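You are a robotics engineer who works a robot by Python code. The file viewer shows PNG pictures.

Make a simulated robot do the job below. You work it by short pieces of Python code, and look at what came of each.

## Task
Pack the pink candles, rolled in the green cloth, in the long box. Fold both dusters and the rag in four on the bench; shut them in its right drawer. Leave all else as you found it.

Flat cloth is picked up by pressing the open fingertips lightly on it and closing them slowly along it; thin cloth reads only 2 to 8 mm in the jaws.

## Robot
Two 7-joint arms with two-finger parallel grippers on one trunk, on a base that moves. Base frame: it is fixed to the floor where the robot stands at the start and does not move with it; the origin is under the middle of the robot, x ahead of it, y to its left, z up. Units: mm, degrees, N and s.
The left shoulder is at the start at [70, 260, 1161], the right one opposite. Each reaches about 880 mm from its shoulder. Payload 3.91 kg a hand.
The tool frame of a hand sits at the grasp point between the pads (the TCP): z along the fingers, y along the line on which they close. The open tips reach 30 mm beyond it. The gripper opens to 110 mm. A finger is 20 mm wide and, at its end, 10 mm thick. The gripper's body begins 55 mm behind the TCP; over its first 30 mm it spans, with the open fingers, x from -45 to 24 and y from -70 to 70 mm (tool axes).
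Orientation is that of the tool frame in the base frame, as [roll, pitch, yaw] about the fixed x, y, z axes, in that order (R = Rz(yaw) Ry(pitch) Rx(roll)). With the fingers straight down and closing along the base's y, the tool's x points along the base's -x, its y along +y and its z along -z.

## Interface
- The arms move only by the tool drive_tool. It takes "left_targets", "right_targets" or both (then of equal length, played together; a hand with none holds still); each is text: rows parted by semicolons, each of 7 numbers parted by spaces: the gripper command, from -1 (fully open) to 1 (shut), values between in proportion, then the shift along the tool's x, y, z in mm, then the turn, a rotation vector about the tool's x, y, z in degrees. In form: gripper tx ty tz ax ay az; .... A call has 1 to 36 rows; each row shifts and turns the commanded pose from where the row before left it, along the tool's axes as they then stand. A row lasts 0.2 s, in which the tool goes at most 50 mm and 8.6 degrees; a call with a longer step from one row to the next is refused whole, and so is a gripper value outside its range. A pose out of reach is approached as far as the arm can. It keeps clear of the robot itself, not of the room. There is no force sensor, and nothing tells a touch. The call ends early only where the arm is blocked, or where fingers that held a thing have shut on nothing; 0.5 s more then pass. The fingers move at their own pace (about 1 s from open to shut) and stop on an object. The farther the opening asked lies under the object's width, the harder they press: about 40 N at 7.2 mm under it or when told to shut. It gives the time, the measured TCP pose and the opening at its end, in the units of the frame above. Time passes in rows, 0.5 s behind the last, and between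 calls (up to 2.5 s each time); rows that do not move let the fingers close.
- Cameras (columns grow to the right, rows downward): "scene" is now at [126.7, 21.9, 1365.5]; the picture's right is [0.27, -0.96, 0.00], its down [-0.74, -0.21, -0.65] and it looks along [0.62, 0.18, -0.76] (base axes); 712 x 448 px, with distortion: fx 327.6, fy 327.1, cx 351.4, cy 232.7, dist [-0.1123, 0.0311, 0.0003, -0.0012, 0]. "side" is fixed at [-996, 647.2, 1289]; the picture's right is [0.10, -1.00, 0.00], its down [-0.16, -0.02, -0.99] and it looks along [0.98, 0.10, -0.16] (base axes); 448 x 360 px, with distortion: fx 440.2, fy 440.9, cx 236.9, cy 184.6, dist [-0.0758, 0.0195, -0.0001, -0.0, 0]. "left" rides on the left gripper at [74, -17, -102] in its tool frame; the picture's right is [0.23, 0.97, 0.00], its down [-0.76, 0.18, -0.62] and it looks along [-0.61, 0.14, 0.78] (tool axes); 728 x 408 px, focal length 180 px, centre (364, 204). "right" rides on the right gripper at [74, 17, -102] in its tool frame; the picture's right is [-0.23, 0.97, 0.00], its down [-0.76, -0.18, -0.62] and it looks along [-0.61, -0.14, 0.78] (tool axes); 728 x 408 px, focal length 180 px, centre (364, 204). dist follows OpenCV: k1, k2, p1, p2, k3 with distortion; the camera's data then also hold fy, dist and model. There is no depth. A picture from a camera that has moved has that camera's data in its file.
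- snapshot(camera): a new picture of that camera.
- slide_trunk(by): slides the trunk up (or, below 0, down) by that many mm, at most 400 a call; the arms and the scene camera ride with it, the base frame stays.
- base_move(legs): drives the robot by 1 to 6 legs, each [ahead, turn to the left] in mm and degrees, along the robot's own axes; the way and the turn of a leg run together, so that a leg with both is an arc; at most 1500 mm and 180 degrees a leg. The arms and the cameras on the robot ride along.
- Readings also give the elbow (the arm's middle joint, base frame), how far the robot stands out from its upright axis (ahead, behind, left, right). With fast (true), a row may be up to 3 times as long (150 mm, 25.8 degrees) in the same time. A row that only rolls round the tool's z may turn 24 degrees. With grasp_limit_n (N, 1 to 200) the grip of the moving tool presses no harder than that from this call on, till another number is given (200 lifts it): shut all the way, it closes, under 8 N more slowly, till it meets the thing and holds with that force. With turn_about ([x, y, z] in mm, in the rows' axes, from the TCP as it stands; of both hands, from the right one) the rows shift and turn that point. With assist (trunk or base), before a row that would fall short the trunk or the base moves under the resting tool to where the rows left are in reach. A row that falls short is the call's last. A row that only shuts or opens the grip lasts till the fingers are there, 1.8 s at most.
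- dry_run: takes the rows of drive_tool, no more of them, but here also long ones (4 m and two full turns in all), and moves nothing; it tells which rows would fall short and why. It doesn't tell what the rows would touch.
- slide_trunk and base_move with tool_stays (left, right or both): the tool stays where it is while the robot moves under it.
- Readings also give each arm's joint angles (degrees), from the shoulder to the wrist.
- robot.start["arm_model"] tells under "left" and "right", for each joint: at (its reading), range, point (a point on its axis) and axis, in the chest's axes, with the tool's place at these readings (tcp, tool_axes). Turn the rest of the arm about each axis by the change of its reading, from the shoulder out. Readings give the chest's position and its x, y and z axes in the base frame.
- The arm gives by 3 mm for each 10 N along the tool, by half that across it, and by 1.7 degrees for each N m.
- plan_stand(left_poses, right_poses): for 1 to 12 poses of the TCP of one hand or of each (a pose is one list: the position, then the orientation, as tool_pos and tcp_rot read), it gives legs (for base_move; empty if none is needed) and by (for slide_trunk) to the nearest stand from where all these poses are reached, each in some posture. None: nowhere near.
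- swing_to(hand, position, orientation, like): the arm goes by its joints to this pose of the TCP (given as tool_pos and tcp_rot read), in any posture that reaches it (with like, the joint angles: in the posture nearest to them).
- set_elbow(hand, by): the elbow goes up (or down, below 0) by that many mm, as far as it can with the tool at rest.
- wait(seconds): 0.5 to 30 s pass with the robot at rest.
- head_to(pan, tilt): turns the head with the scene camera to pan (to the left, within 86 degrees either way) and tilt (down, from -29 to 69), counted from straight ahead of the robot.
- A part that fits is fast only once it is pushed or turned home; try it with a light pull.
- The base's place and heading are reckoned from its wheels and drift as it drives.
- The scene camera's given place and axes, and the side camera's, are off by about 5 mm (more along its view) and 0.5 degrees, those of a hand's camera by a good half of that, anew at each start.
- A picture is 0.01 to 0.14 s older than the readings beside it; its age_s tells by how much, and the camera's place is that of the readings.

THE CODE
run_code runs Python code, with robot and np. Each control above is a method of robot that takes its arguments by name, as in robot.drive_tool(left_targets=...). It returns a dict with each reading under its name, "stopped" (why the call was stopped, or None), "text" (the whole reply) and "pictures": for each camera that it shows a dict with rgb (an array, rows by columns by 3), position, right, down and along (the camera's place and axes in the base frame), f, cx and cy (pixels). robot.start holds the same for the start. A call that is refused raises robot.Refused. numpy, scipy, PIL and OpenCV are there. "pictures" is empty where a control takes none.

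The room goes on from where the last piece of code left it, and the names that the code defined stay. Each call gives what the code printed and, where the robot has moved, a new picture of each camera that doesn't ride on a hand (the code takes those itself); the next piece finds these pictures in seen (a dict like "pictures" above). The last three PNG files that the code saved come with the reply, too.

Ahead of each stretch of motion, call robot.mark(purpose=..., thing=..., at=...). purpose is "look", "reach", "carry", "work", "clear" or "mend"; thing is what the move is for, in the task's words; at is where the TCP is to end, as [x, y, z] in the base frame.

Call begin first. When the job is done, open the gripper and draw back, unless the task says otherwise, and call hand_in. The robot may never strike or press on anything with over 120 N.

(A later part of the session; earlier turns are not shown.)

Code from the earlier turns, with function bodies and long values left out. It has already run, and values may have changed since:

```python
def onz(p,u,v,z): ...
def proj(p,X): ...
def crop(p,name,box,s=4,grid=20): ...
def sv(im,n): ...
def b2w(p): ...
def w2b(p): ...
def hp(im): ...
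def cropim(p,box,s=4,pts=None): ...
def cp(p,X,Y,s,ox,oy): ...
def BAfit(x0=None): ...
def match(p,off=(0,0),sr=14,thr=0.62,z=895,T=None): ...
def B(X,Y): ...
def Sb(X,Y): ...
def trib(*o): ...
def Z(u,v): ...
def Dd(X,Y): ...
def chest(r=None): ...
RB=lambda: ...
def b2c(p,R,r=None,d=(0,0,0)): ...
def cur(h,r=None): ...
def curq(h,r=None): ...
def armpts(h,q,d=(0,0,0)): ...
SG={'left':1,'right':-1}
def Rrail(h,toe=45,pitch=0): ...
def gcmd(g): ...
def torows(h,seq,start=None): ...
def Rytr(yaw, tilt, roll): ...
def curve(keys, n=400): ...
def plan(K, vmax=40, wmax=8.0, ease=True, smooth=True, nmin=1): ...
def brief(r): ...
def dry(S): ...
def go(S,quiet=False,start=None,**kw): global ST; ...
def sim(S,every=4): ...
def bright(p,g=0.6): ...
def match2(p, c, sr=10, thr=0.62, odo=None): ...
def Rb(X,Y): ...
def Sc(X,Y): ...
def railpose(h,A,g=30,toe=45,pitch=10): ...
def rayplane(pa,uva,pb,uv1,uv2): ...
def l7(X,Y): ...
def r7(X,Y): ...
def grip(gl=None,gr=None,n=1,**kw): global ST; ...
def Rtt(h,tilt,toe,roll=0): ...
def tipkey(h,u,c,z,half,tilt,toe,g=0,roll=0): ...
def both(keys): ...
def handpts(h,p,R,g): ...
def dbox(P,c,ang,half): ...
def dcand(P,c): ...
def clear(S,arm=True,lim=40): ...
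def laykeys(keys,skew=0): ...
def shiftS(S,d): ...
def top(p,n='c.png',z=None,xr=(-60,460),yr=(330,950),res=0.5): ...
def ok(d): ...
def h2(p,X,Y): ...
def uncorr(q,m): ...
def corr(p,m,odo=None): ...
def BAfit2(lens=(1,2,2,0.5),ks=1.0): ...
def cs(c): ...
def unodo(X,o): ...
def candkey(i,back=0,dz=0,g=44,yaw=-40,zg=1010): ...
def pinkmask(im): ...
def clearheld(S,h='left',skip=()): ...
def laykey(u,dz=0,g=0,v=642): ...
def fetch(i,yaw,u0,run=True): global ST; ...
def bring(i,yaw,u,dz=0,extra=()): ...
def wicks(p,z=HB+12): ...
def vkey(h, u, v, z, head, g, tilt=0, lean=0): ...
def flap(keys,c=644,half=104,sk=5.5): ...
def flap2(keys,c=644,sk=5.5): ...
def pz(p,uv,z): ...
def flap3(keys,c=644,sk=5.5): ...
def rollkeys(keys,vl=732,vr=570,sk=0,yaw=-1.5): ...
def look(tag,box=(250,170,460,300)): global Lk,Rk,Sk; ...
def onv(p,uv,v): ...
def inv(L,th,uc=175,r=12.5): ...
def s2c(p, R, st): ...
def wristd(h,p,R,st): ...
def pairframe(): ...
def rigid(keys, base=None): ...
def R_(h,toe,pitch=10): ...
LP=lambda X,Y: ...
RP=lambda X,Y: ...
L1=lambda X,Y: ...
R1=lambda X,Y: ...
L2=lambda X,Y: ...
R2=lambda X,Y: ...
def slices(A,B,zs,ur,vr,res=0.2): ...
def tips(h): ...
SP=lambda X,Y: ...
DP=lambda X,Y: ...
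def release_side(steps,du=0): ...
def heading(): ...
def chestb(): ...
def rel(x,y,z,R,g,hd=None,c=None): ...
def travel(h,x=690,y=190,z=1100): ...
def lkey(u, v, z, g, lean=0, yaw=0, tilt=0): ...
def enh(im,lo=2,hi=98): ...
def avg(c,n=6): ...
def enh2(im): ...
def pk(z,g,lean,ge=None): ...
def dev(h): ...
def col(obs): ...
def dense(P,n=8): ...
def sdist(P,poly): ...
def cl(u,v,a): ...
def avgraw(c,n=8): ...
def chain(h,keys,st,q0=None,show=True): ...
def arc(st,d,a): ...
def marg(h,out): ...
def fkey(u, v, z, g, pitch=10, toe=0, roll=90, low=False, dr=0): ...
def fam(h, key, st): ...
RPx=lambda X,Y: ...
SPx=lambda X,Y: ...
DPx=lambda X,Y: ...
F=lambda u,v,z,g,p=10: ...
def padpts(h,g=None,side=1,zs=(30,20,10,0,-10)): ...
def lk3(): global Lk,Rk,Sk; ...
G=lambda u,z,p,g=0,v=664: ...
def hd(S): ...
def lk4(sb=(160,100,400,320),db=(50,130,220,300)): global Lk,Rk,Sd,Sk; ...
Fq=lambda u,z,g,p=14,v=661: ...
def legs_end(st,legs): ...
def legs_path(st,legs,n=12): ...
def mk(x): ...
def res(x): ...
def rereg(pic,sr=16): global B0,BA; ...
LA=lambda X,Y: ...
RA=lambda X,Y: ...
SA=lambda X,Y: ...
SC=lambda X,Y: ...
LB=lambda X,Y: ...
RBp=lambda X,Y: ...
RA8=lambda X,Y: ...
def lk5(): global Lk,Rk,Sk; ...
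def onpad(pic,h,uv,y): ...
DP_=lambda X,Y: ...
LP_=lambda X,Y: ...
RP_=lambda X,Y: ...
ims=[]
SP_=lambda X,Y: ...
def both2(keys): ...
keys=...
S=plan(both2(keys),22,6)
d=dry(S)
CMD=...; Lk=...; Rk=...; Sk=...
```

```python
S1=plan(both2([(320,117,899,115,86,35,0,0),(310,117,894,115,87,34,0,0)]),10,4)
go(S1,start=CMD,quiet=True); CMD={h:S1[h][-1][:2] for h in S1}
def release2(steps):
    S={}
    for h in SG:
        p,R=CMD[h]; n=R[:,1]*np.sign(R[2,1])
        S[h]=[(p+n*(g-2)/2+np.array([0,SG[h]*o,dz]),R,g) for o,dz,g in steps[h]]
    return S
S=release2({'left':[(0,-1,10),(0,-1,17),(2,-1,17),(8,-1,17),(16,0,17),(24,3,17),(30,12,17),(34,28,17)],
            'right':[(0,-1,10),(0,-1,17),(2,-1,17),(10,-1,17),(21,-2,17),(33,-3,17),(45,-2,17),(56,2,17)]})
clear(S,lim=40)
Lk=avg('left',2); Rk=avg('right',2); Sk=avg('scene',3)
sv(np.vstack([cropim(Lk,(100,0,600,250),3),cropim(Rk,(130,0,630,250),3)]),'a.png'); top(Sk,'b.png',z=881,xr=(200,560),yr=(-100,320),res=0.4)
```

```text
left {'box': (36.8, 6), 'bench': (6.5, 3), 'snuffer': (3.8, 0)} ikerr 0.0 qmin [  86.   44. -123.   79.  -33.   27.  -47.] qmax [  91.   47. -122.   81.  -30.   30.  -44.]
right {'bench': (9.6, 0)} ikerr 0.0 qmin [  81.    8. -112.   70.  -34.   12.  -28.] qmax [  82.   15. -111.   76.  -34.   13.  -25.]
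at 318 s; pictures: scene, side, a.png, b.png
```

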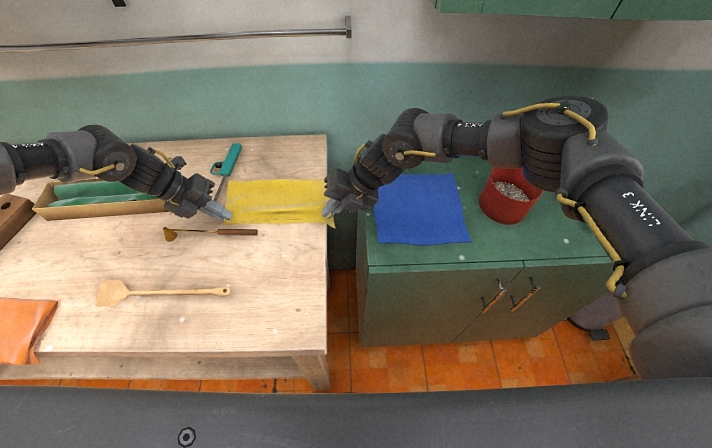

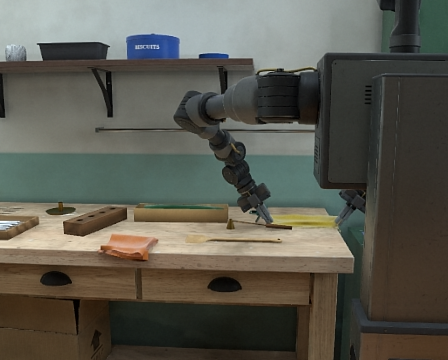

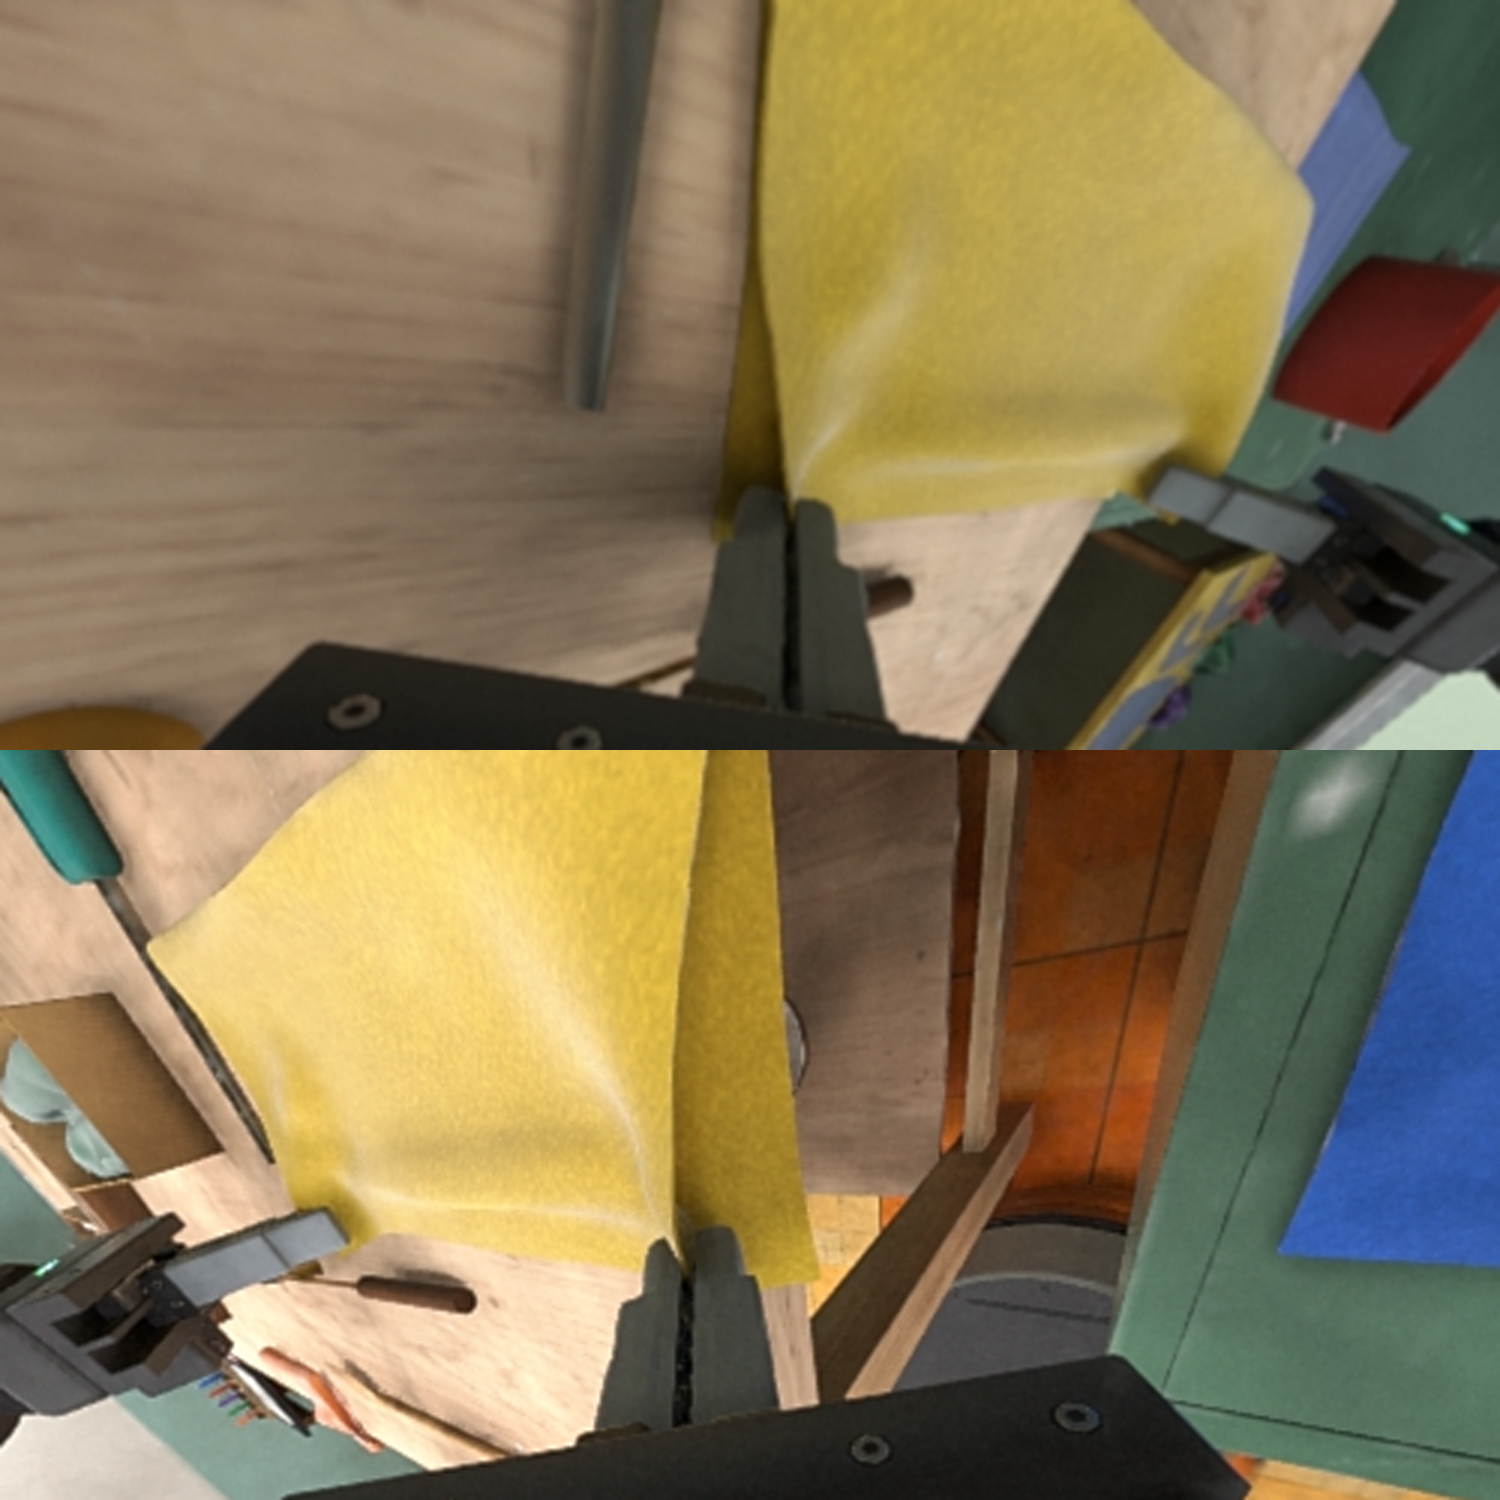

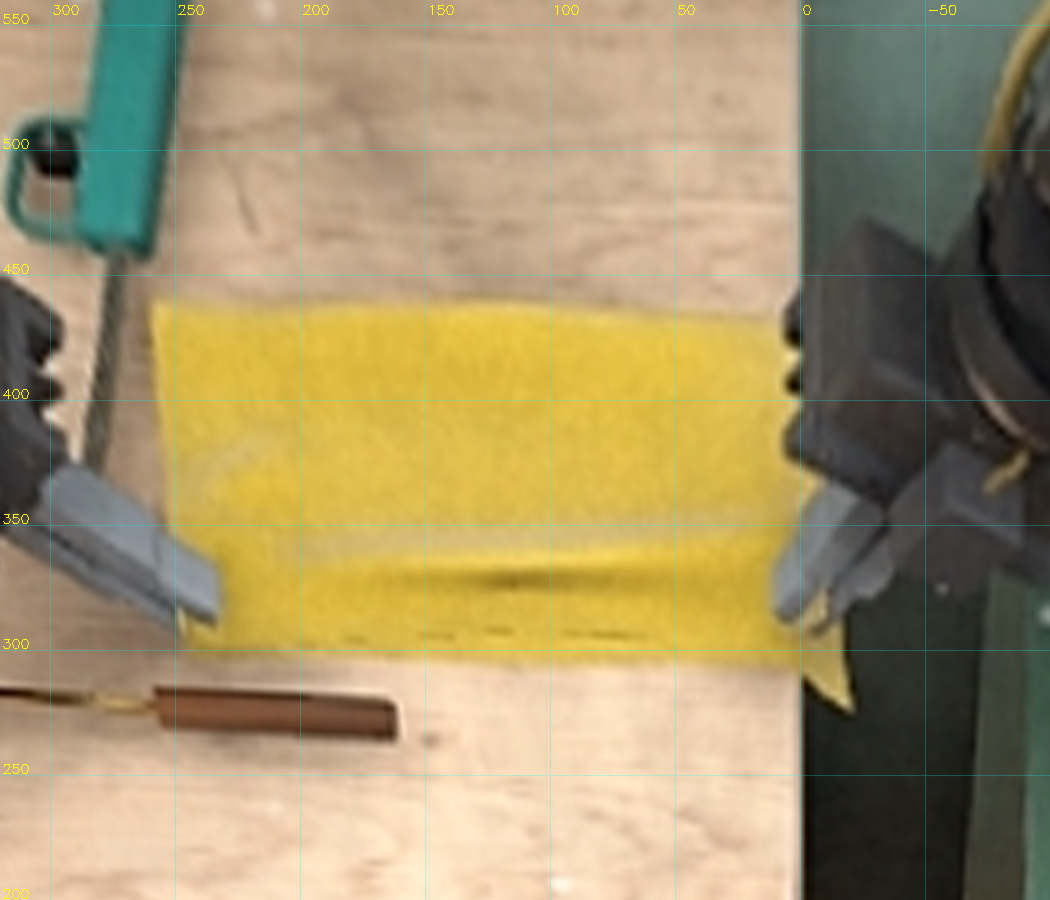

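```python
robot.mark(purpose='clear',thing='yellow duster',at=b2w([308,290,950]).tolist())
go(S,start=CMD); CMD={h:S[h][-1][:2] for h in S}
Lk=avg('left',2); Rk=avg('right',3); Sk=avg('scene',3)
sv(np.vstack([cropim(Lk,(100,0,600,250),3),cropim(Rk,(130,0,630,250),3)]),'a.png'); top(Sk,'b.png',z=881,xr=(200,560),yr=(-100,320),res=0.4)
```

```text
left [308.6 277.  950.3] z [  5. -56. -83.] x [100.   0.   6.] gap 16.9 q [  90.   48. -122.   81.  -33.   30.  -47.] elb [  84.  480. 1296.]
right [308.8 -65.3 925. ] z [  5.  56. -83.] x [100.  -0.   5.] gap 16.9 q [  82.   15. -111.   76.  -34.   12.  -28.] elb [ 152. -376. 1246.]
t 320.5 stopped None chest [-274.7  -30.9 1310.5]
at 321 s; pictures: scene, side, a.png, b.png
```

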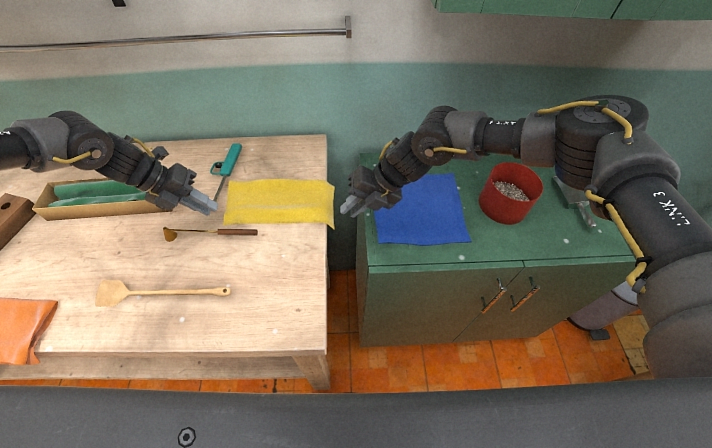

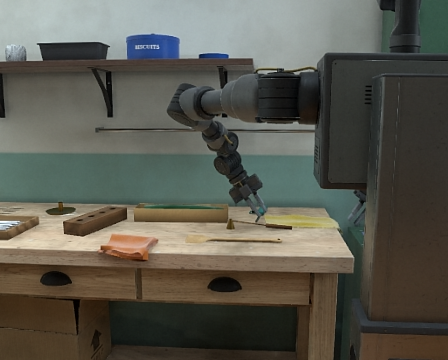

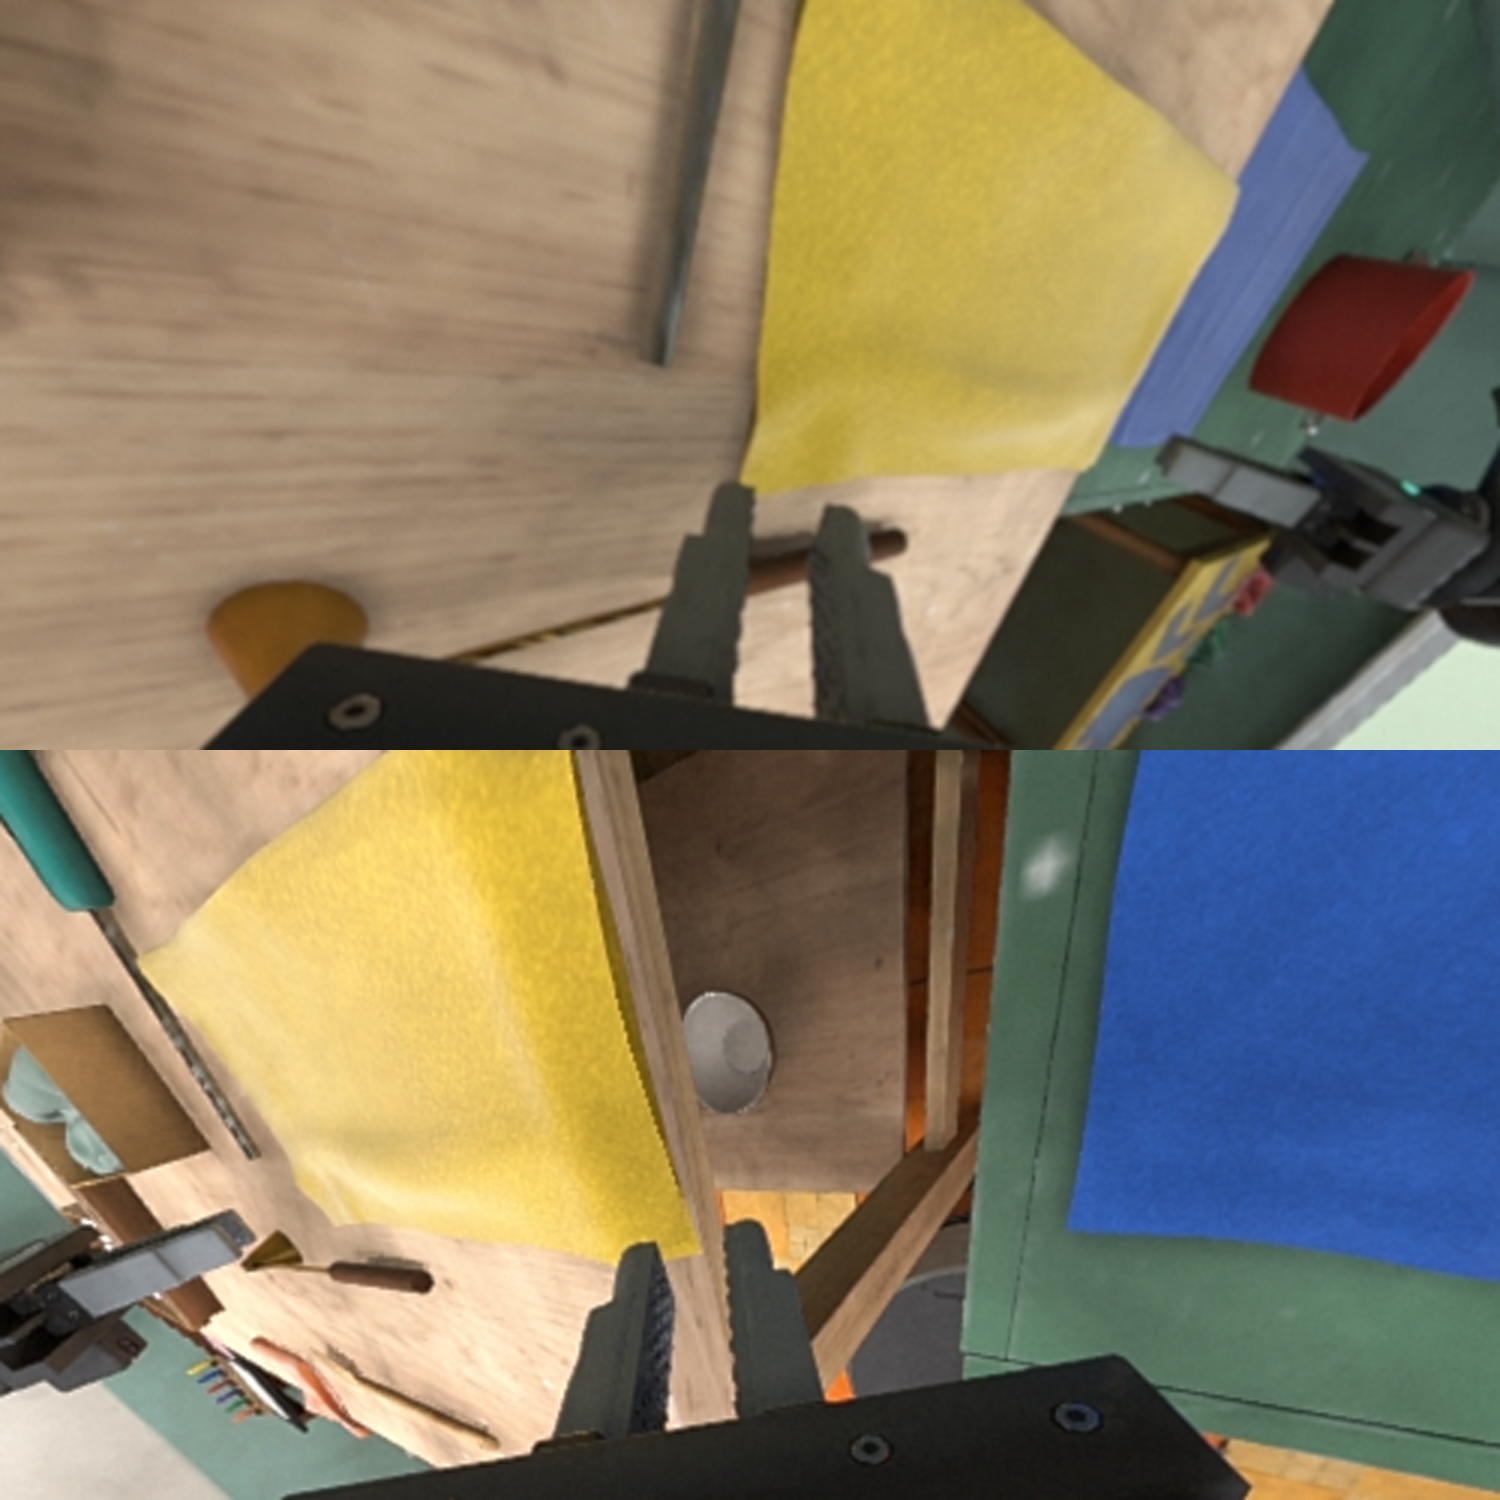

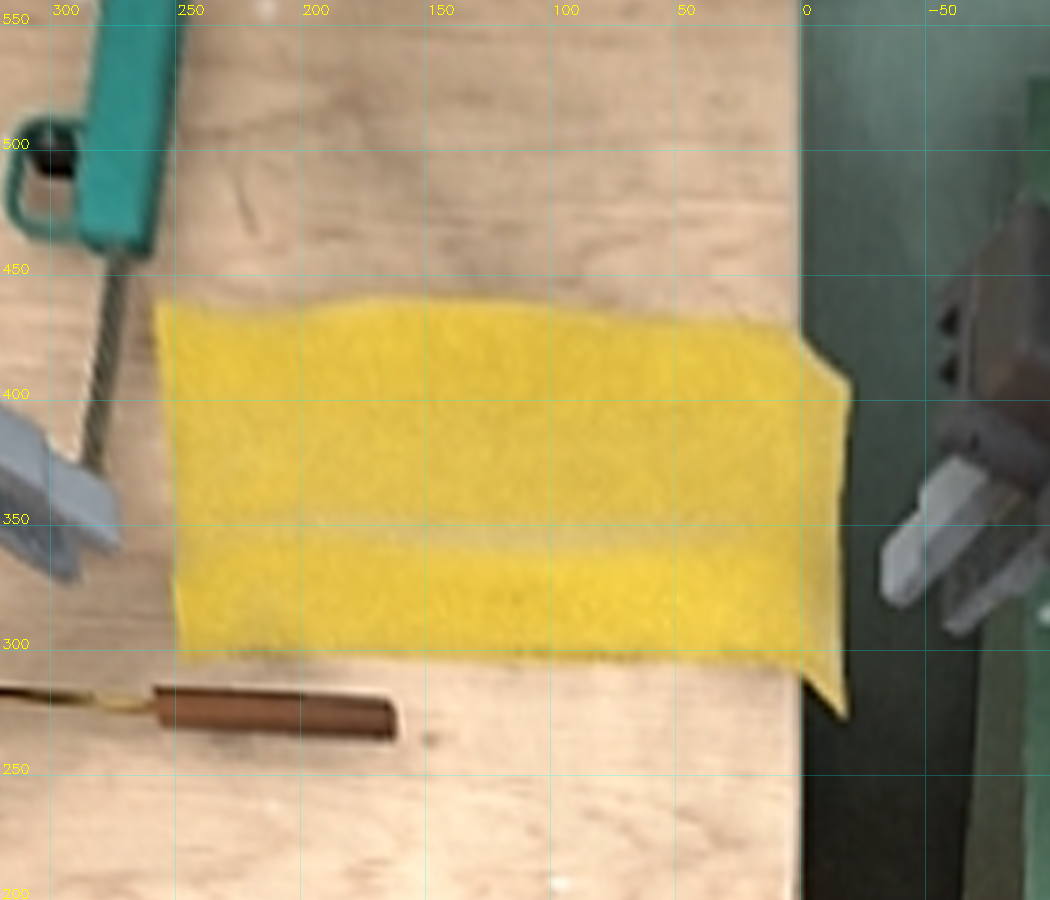

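```python
stn=(*chestb(),heading())
def zz(uc,toe):
    H=lambda u,v,z,p,g=0,low=False: fkey(u,v,z,g,p,toe,90,low,90)
    return [H(363,-45,870,30,40,True),H(363,-6,848,10,40,True),H(363,-14,882,5),H(363,-40,960,15),H((363+uc)/2,-75,1070,35),H(uc,-95,1105,45),H(uc,-40,1085,50),H(uc,40,1066,54),H(uc,145,995,58),H(uc,165,985,55),H(uc,150,965,54),H(uc,95,975,40),H(uc,28,918,20),H(uc,5,896,14)]
for uc in (190,365):
    for toe in (0,-15,-28):
        o=chain('right',zz(uc,toe),stn,show=False); print(uc,toe,marg('right',o),'qmin',np.min([x[0] for x in o],0).round(),'qmax',np.max([x[0] for x in o],0).round())
o=chain('right',zz(365,-15),stn)
o=chain('left',[lkey(365,72,882,70,0,90),lkey(250,72,882,70,0,90),lkey(150,72,882,70,0,70),lkey(55,110,882,70,0,0)],stn)
```

```text
190 0 (0, np.float64(90.8)) qmin [  44.  -23. -147.    2.  -17.   45.  -37.] qmax [ 93.  11. -95.  46.  84. 100.  95.]
190 -15 (14, np.float64(0.0)) qmin [  50.   -7. -107.   42.  -49.  -28.  -42.] qmax [ 95.  41. -88. 130.  14.  46.  11.]
190 -28 (6, np.float64(0.0)) qmin [  47.  -12. -119.   57.  -52.  -49.  -45.] qmax [100.  40. -91. 138.  35.  25.  26.]
365 0 (0, np.float64(22.4)) qmin [  55.  -23. -147.    2.  -17.   35.  -37.] qmax [ 92.  11. -95.  51.  84.  84.  77.]
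365 -15 (9, np.float64(0.0)) qmin [  50.  -14. -105.   42.  -43.    3.  -38.] qmax [ 94.  31. -88.  89.   4.  46. -15.]
365 -28 (12, np.float64(0.0)) qmin [  47.  -11. -105.   57.  -41.  -18.  -37.] qmax [ 92.  34. -91. 101.  17.  25. -10.]
[363. -35. 887.] q [  65.   20. -101.   66.   -9.   18.  -36.] err 0.0 0.0 elb [ 113. -404. 1151.] wr [ 306. -219.  994.] wr_c [ 586. -170. -317.]
[363.  -3. 868.] q [ 52.  11. -91.  43.   2.  42. -38.] err 0.0 0.0 elb [  83. -342. 1077.] wr [ 306. -212.  905.] wr_c [ 586. -163. -406.]
[363. -14. 882.] q [ 50.  12. -88.  42.   4.  46. -37.] err 0.0 0.0 elb [  77. -348. 1072.] wr [ 306. -226.  901.] wr_c [ 586. -177. -410.]
[363. -40. 960.] q [ 62.  25. -91.  70.  -6.  26. -34.] err 0.0 0.0 elb [  95. -436. 1141.] wr [ 306. -245. 1015.] wr_c [ 587. -197. -295.]
[ 364.  -75. 1070.] q [ 84.  31. -94.  88. -28.  11. -24.] err 0.0 0.0 elb [ 118. -474. 1271.] wr [ 307. -249. 1192.] wr_c [ 588. -200. -119.]
[ 365.  -95. 1105.] q [ 93.  30. -96.  89. -39.  11. -21.] err 0.0 0.0 elb [ 124. -469. 1326.] wr [ 308. -245. 1255.] wr_c [ 589. -197.  -55.]
[ 365.  -40. 1085.] q [ 94.  21. -98.  86. -41.   6. -18.] err 0.0 0.0 elb [ 147. -412. 1329.] wr [ 308. -177. 1248.] wr_c [ 587. -128.  -63.]
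[ 365.   40. 1066.] q [  93.    8. -100.   77.  -43.    3.  -15.] err 0.0 0.0 elb [ 165. -327. 1328.] wr [ 308.  -85. 1238.] wr_c [584. -36. -73.]
[365. 145. 995.] q [  87.  -12. -105.   53.  -42.    4.  -17.] err 0.0 0.0 elb [ 153. -194. 1286.] wr [ 308.   32. 1175.] wr_c [ 581.   81. -135.]
[365. 165. 985.] q [  84.  -14. -103.   49.  -40.    4.  -20.] err 0.0 0.0 elb [ 148. -182. 1269.] wr [ 308.   43. 1159.] wr_c [ 580.   92. -151.]
[365. 150. 965.] q [  82.  -11. -104.   52.  -37.    3.  -21.] err 0.0 0.0 elb [ 151. -201. 1254.] wr [ 308.   25. 1137.] wr_c [ 581.   74. -174.]
[365.  95. 975.] q [ 77.   5. -99.  68. -25.   3. -25.] err 0.0 0.0 elb [ 156. -309. 1221.] wr [ 308.  -68. 1112.] wr_c [ 584.  -19. -199.]
[365.  28. 918.] q [ 61.  15. -95.  62.  -6.  21. -35.] err 0.0 0.0 elb [ 112. -369. 1129.] wr [ 308. -172.  991.] wr_c [ 587. -123. -320.]
[365.   5. 896.] q [ 56.  15. -93.  54.  -1.  32. -37.] err 0.0 0.0 elb [  95. -368. 1102.] wr [ 308. -201.  947.] wr_c [ 588. -153. -363.]
[365.  72. 882.] q [  83.    1. -112.   45.  -69.   10.   49.] err 0.0 0.0 elb [ 177.  196. 1253.] wr [ 365.   72. 1102.] wr_c [ 636.  122. -209.]
[250.  72. 882.] q [  83.   14. -107.   87.  -71.   -6.   74.] err 0.0 0.0 elb [ 175.  279. 1257.] wr [ 250.   72. 1102.] wr_c [ 521.  119. -209.]
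[150.  72. 882.] q [  83.   16. -109.  110.  -72.  -14.   75.] err 0.0 0.0 elb [ 173.  292. 1254.] wr [ 150.   72. 1102.] wr_c [ 421.  116. -209.]
[ 55. 110. 882.] q [  83.   17. -116.  131.  -72.  -24.   23.] err 0.0 0.0 elb [ 170.  301. 1251.] wr [  55.  110. 1102.] wr_c [ 325.  151. -208.]
at 321 s; pictures: none, as the robot has not moved
```

```python
H=lambda u,v,z,p,g=0,low=False,toe=-20: fkey(u,v,z,g,p,toe,90,low,90)
K={'right':[H(335,-52,885,36,30,False,-12),H(363,-36,850,12,40,True)],
   'left':[lkey(290,290,970,40,15,35),lkey(235,330,985,70,0,80)]}
S=plan(K,36,8); d=dry(S); clear(S,lim=50)
if ok(d['text']):
    robot.mark(purpose='reach',thing='yellow duster (end of the strip)',at=b2w([353,-40,885]).tolist())
    go(S,start=CMD); CMD={h:S[h][-1][:2] for h in S}; dev('right')
    Rk=avg('right',3); Sk=avg('scene',3); Lk=avg('left',2)
    sv(cropim(Rk,(200,0,540,240),4,[b2w([u,0.5,z]) for u in range(200,520,20) for z in (880,835)]),'a.png'); crop(Sk,'b.png',(280,160,400,250),10,10)
```

```text
12 rows: every row is in reach
right {'bench': (25.8, 11), 'cab': (20.3, 11)} ikerr 0.0 qmin [  52.   17. -111.   54.  -32.   12.  -37.] qmax [ 81.  23. -93.  76.   6.  32. -29.]
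left {'bench': (41.1, 0), 'snuffer': (6.1, 0)} ikerr 0.0 qmin [  92.   49. -122.   84.  -69.    3.  -42.] qmax [ 104.   51. -120.  104.  -35.   26.   46.]
left [ 234.3  330.3 1014.7] z [   0.   -0. -100.] x [17. 99.  0.] gap 70.4 q [ 104.   49. -119.  104.  -70.    4.   46.] elb [  76.  486. 1360.]
right [352.5 -60.  875.9] z [ 34.  92. -20.] x [ 94. -33.   7.] gap 38.9 q [ 52.  18. -92.  54.   5.  32. -37.] elb [  75. -387. 1082.]
t 323.6 stopped None chest [-275.1  -31.  1311.4]
right dpos [-0.2 -0.6  0.5] drot(bench axes) [-0.3  0.1 -0. ] tip [362.8 -32.5 869.9] gap 38.9
at 324 s; pictures: scene, side, a.png, b.png
```

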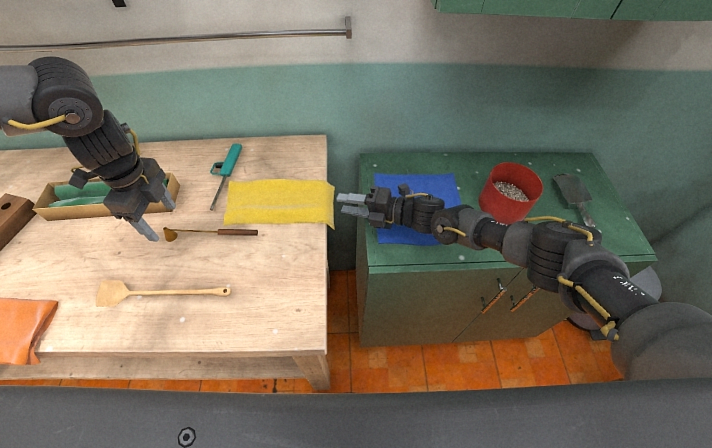

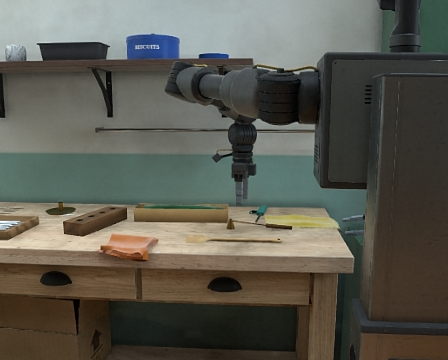

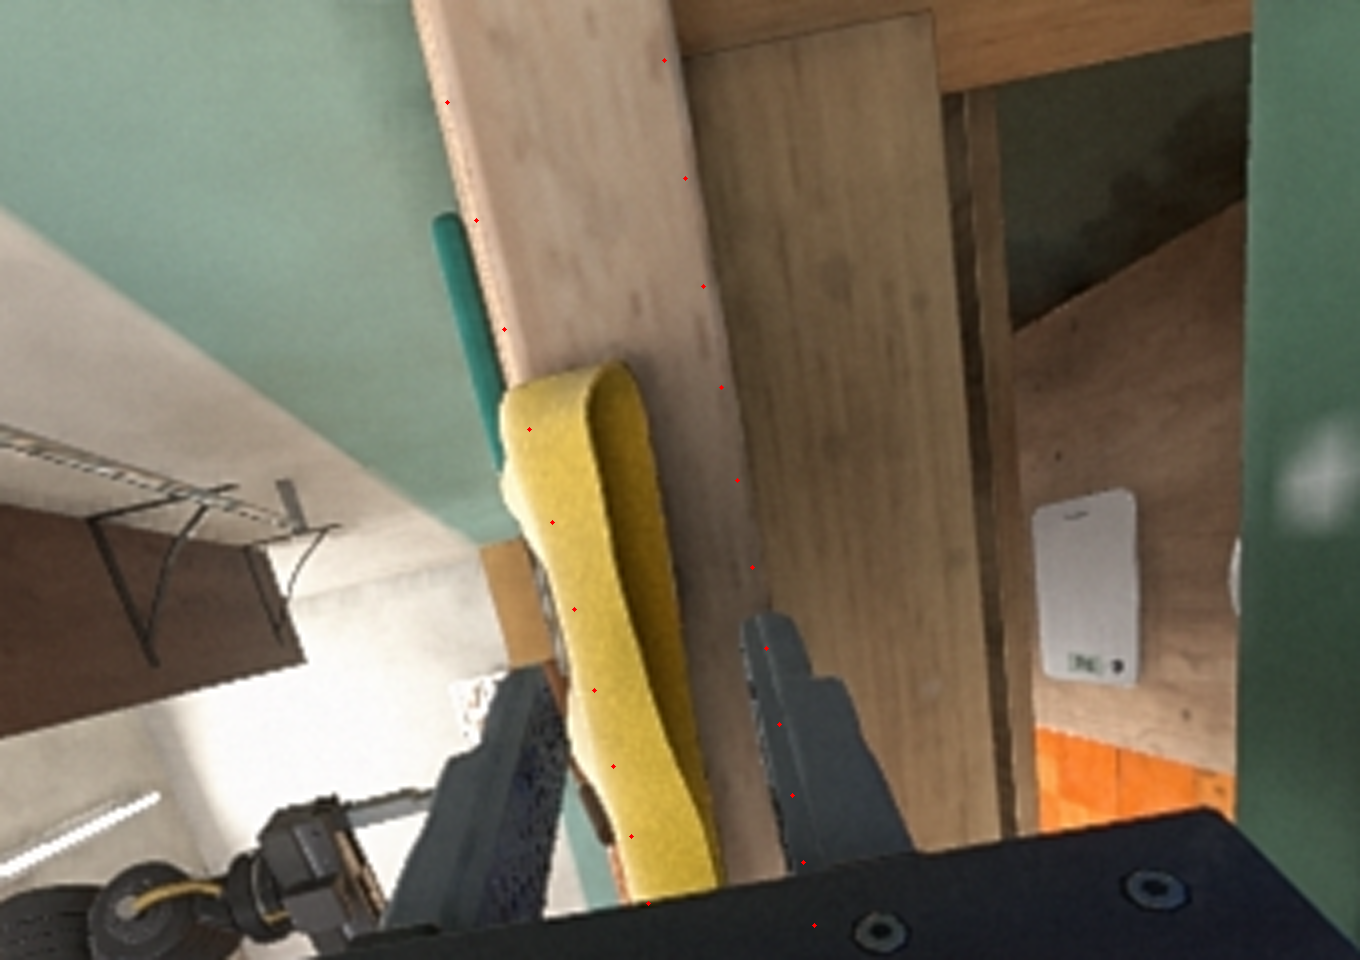

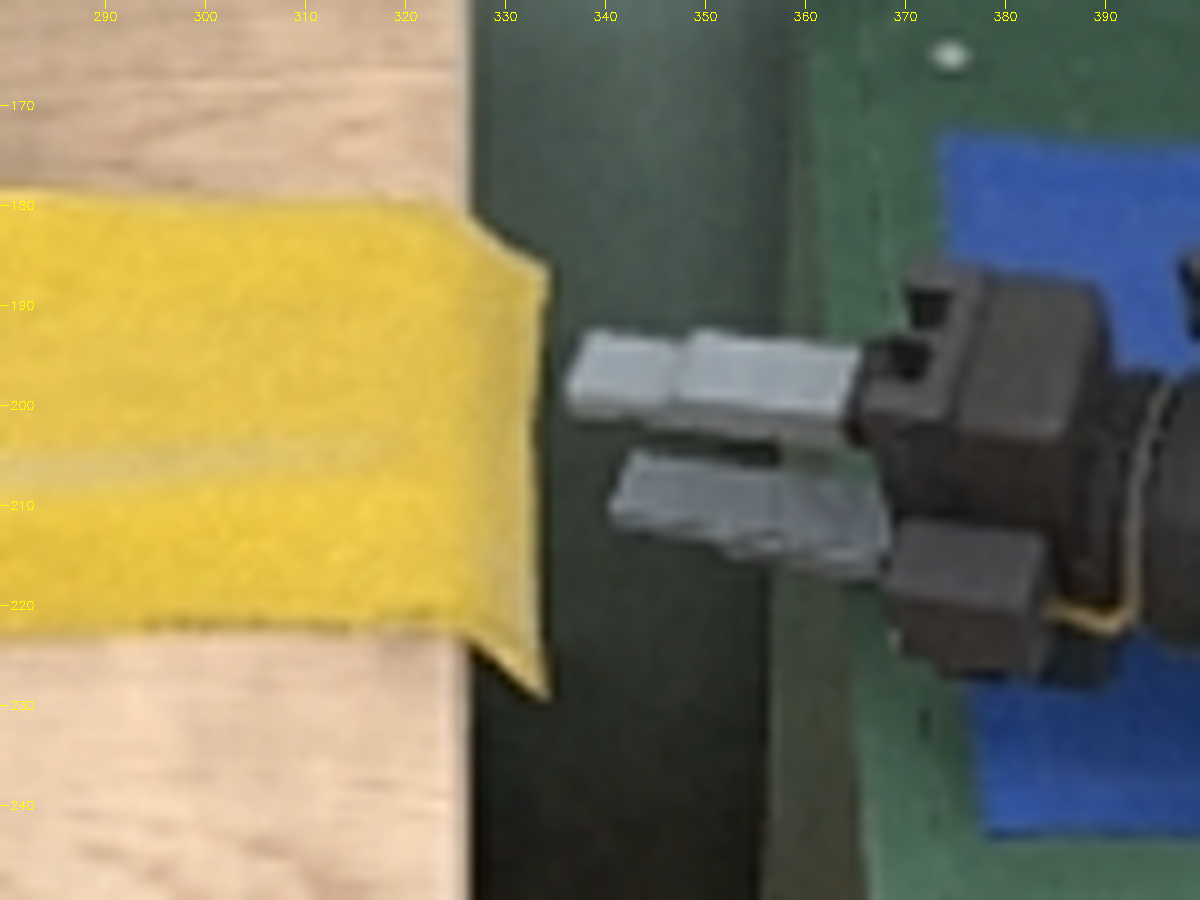

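```python
RPx=lambda X,Y:cp(Rk,X,Y,4,200,0)
for name,pts in (('top',[(588,420),(625,600),(655,700),(690,800)]),('bot',[(643,420),(677,600),(692,700),(705,800)])):
    for v in (-6,-10,-15): print(name,v,[onv(Rk,RPx(*p),v)[[0,2]].tolist() for p in pts])
print('slab bottom',[onv(Rk,RPx(*p),0.5)[[0,2]].tolist() for p in [(684,100),(715,290),(765,590)]],'top',[onv(Rk,RPx(*p),0.5)[[0,2]].tolist() for p in [(434,100),(480,290)]])
print('edge scene',[w2b(onz(Sk,*cp(Sk,470,Y,10,280,160),878)).round(1) for Y in (50,700)])
print('fingertip',padpts('right')[:2] and [w2b(x).round(1) for x in padpts('right')[:2]],[proj(Sk,x).round(1) for x in padpts('right')[:2]],cp(Sk,632,455,10,280,160),cp(Sk,608,512,10,280,160))
Sd=avg('side',6); crop(Sd,'a.png',(300,200,370,250),16,10)
print(w2b(Rk['position']))
```

```text
top -6 [[418.0, 867.0], [380.0, 868.0], [355.0, 866.0], [328.0, 863.0]]
top -10 [[417.0, 868.0], [380.0, 868.0], [356.0, 867.0], [329.0, 864.0]]
top -15 [[416.0, 868.0], [380.0, 869.0], [356.0, 867.0], [331.0, 864.0]]
bot -6 [[416.0, 855.0], [377.0, 856.0], [353.0, 857.0], [327.0, 859.0]]
bot -10 [[415.0, 856.0], [377.0, 857.0], [354.0, 858.0], [328.0, 860.0]]
bot -15 [[414.0, 857.0], [377.0, 857.0], [354.0, 859.0], [330.0, 861.0]]
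slab bottom [[473.0, 832.0], [439.0, 833.0], [374.0, 833.0]] top [[481.0, 882.0], [448.0, 883.0]]
edge scene [array([489.7,   0.2, 878. ]), array([275.2,  -0.5, 878. ])]
fingertip [array([353.3, -33.3, 850.2]), array([372.1, -40. , 851.6])] [array([[340.1, 210. ]]), array([[342.5, 203.8]])] [342.7 205. ] [340.3 210.7]
[ 382.3 -181.4  883.8]
at 324 s; pictures: a.png
```

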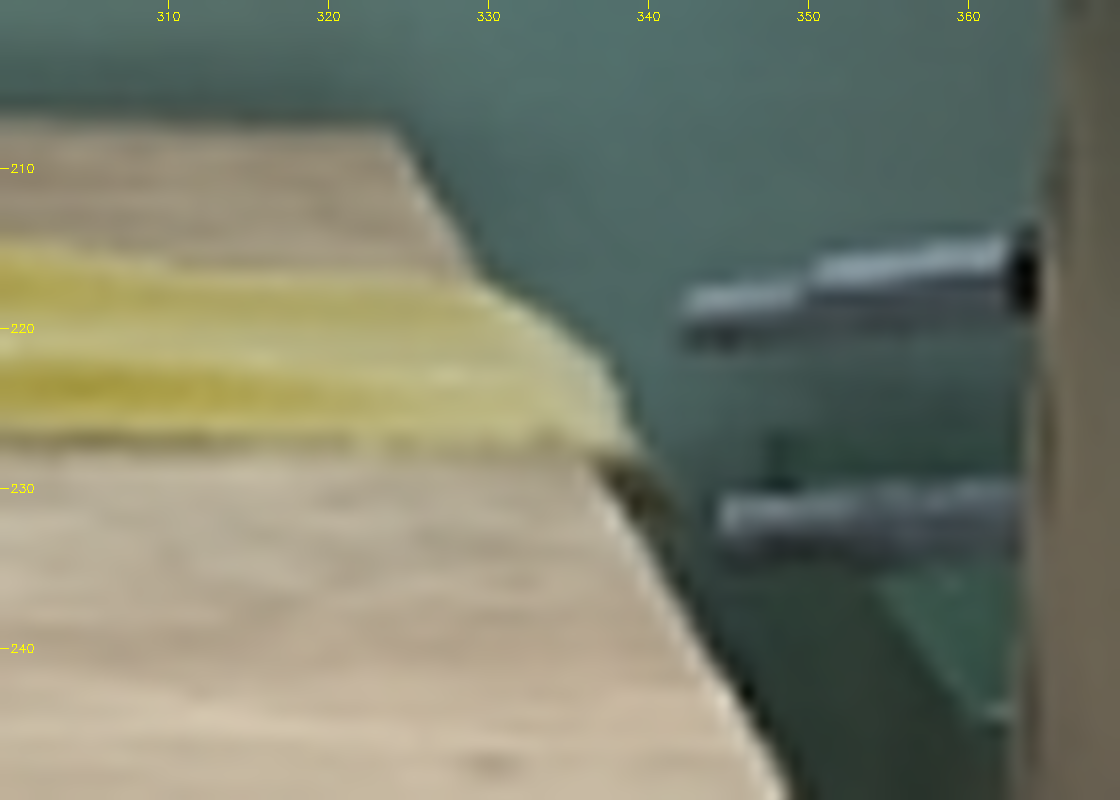

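```python
T=-13
S={'right':[H(363,-22,849,10,40,True,-17),H(363,-9,849,8,40,True,-14),H(363,-3.6,849,7,40,True,T),H(363,-3.4,853,7,38,True,T),H(363,-3.4,860,6,34,True,T),H(363,-3.6,867,5,30,True,T),H(363,-6,874,4,26,True,T),H(363,-9,880,3,22,True,T),H(363,-10,882,3,20,True,T)]}
d=dry(S); clear(S,lim=30)
def lk6():
    global Rk,Sk
    Rk=avg('right',3); Sk=avg('scene',4)
    sv(cropim(Rk,(300,70,450,220),7,padpts('right')),'a.png'); sv(cropim(Sk,(305,170,365,235),16,padpts('right')),'b.png')
if ok(d['text']):
    go(S,start=CMD); CMD['right']=S['right'][-1][:2]; dev('right'); lk6()
```

```text
9 rows: every row is in reach
right {'bench': (1.2, 4), 'cab': (14.2, 2)} ikerr 0.0 qmin [ 51.   7. -92.  34.   4.  39. -36.] qmax [ 52.  14. -89.  46.   5.  51. -35.]
left [ 234.5  330.3 1014.7] z [   0.   -0. -100.] x [17. 99.  0.] gap 70.4 q [ 104.   49. -119.  104.  -70.    4.   46.] elb [  76.  486. 1360.]
right [356.5 -38.7 894. ] z [22. 97. -5.] x [ 97. -22.   1.] gap 18.9 q [ 51.  10. -89.  39.   5.  50. -35.] elb [  81. -338. 1075.]
t 326.1 stopped None chest [-274.9  -31.1 1311.4]
right dpos [0.2 0.  0.5] drot(bench axes) [-0.2 -0.1  0.1] tip [363.2  -9.5 892.4] gap 18.9
at 326 s; pictures: scene, side, a.png, b.png
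```

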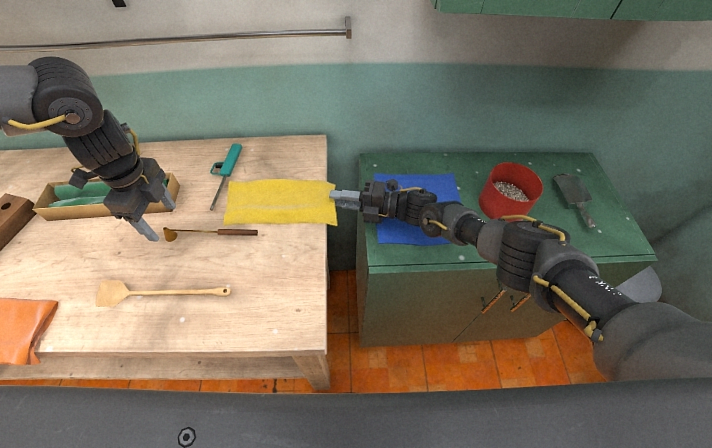

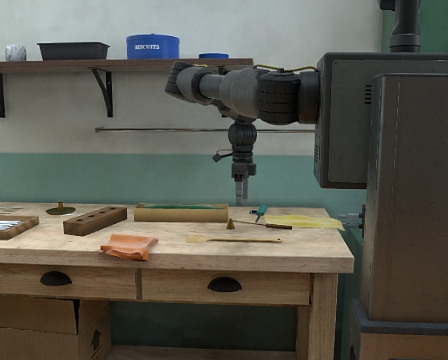

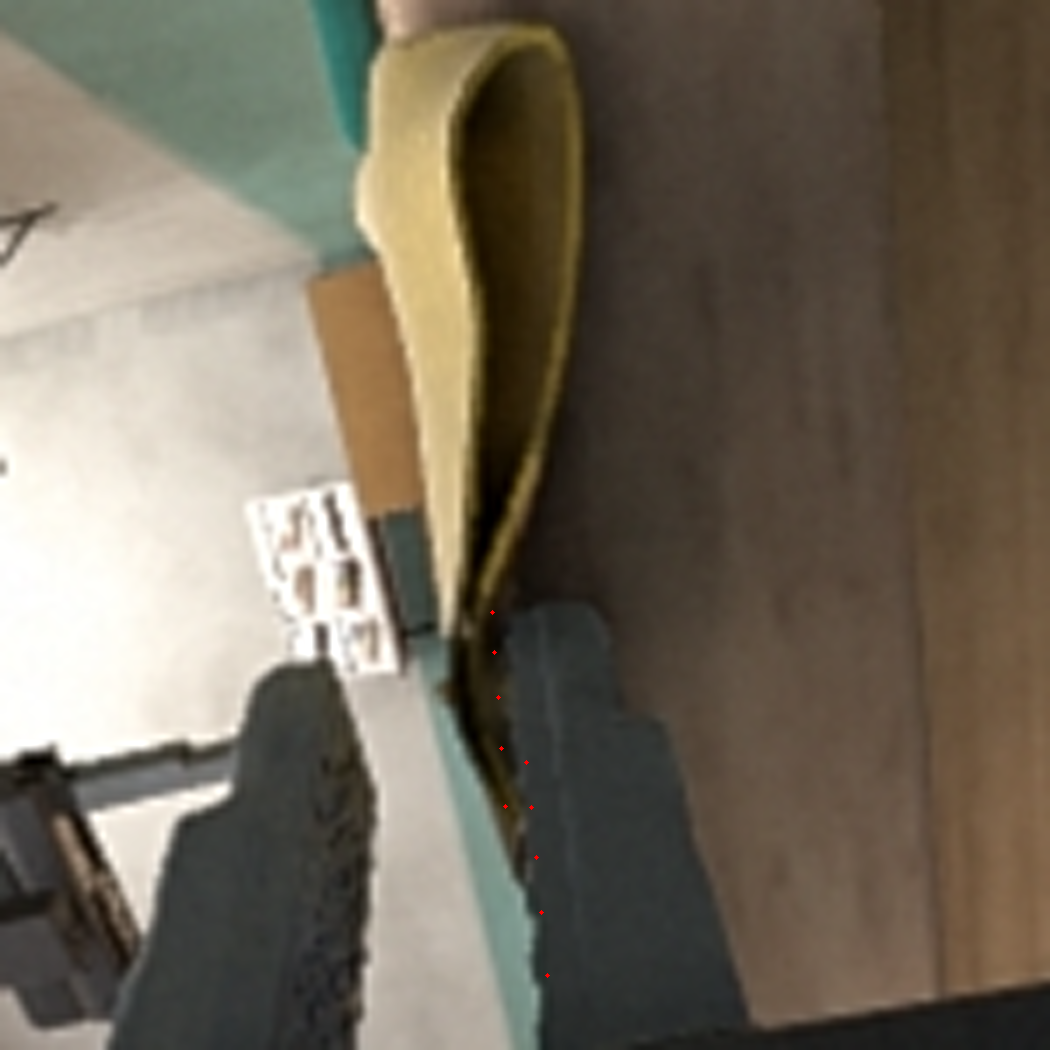

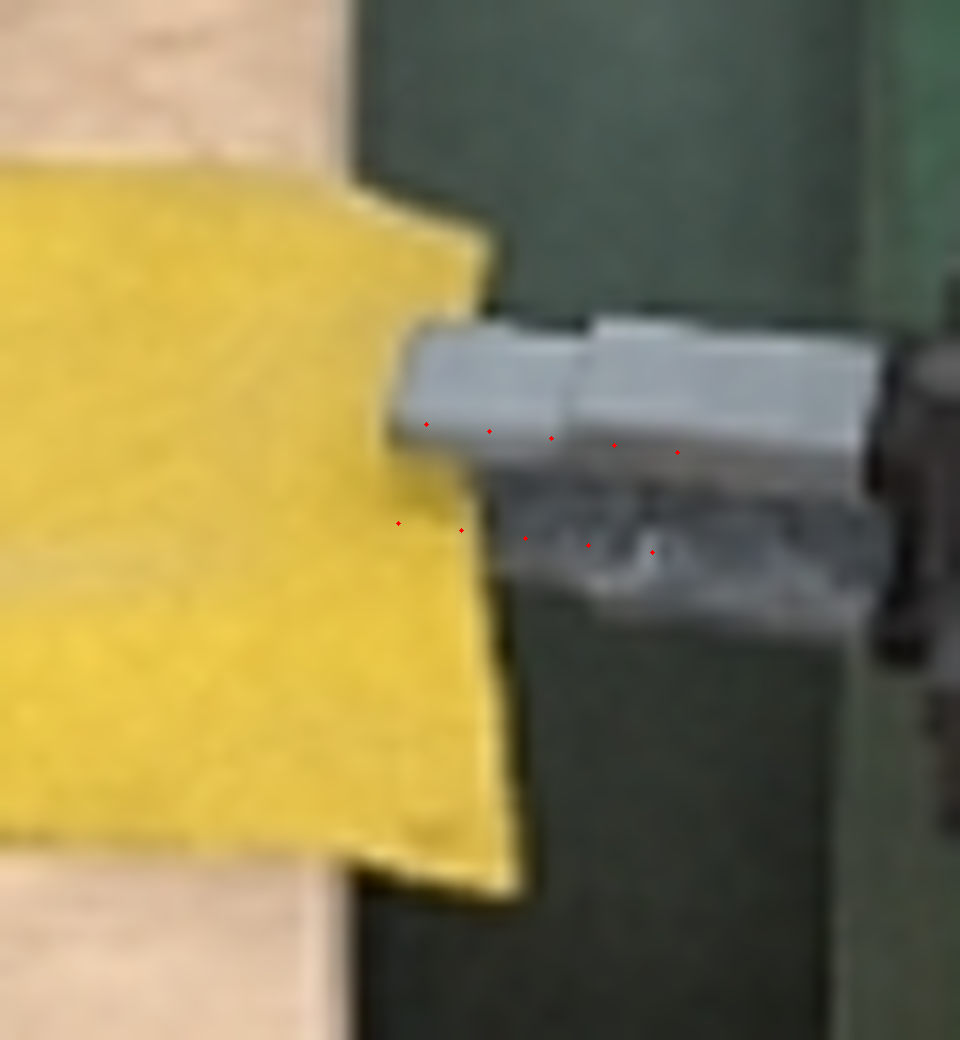

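```python
S={'right':[H(363,-7,882,3,14,True,T),H(363,-4.5,882,3,8,True,T),H(363,-4.5,882,3,0,True,T),H(363,-4.5,882,3,0,True,T)]}
go(S,start=CMD); CMD['right']=S['right'][-1][:2]; dev('right'); lk6()
```

```text
left [ 234.6  330.3 1014.7] z [   0.   -0. -100.] x [17. 99.  0.] gap 70.4 q [ 104.   49. -119.  104.  -70.    4.   46.] elb [  76.  486. 1360.]
right [356.4 -34.1 884.1] z [22. 97. -5.] x [ 97. -22.   1.] gap 2.6 q [ 50.   8. -88.  34.   5.  53. -35.] elb [  79. -322. 1071.]
t 327.1 stopped None chest [-274.9  -31.  1311.4]
right dpos [ 0.1 -0.4  0.6] drot(bench axes) [-0.2  0.   0.1] tip [363.1  -4.9 882.5] gap 2.6
at 327 s; pictures: scene, side, a.png, b.png
```

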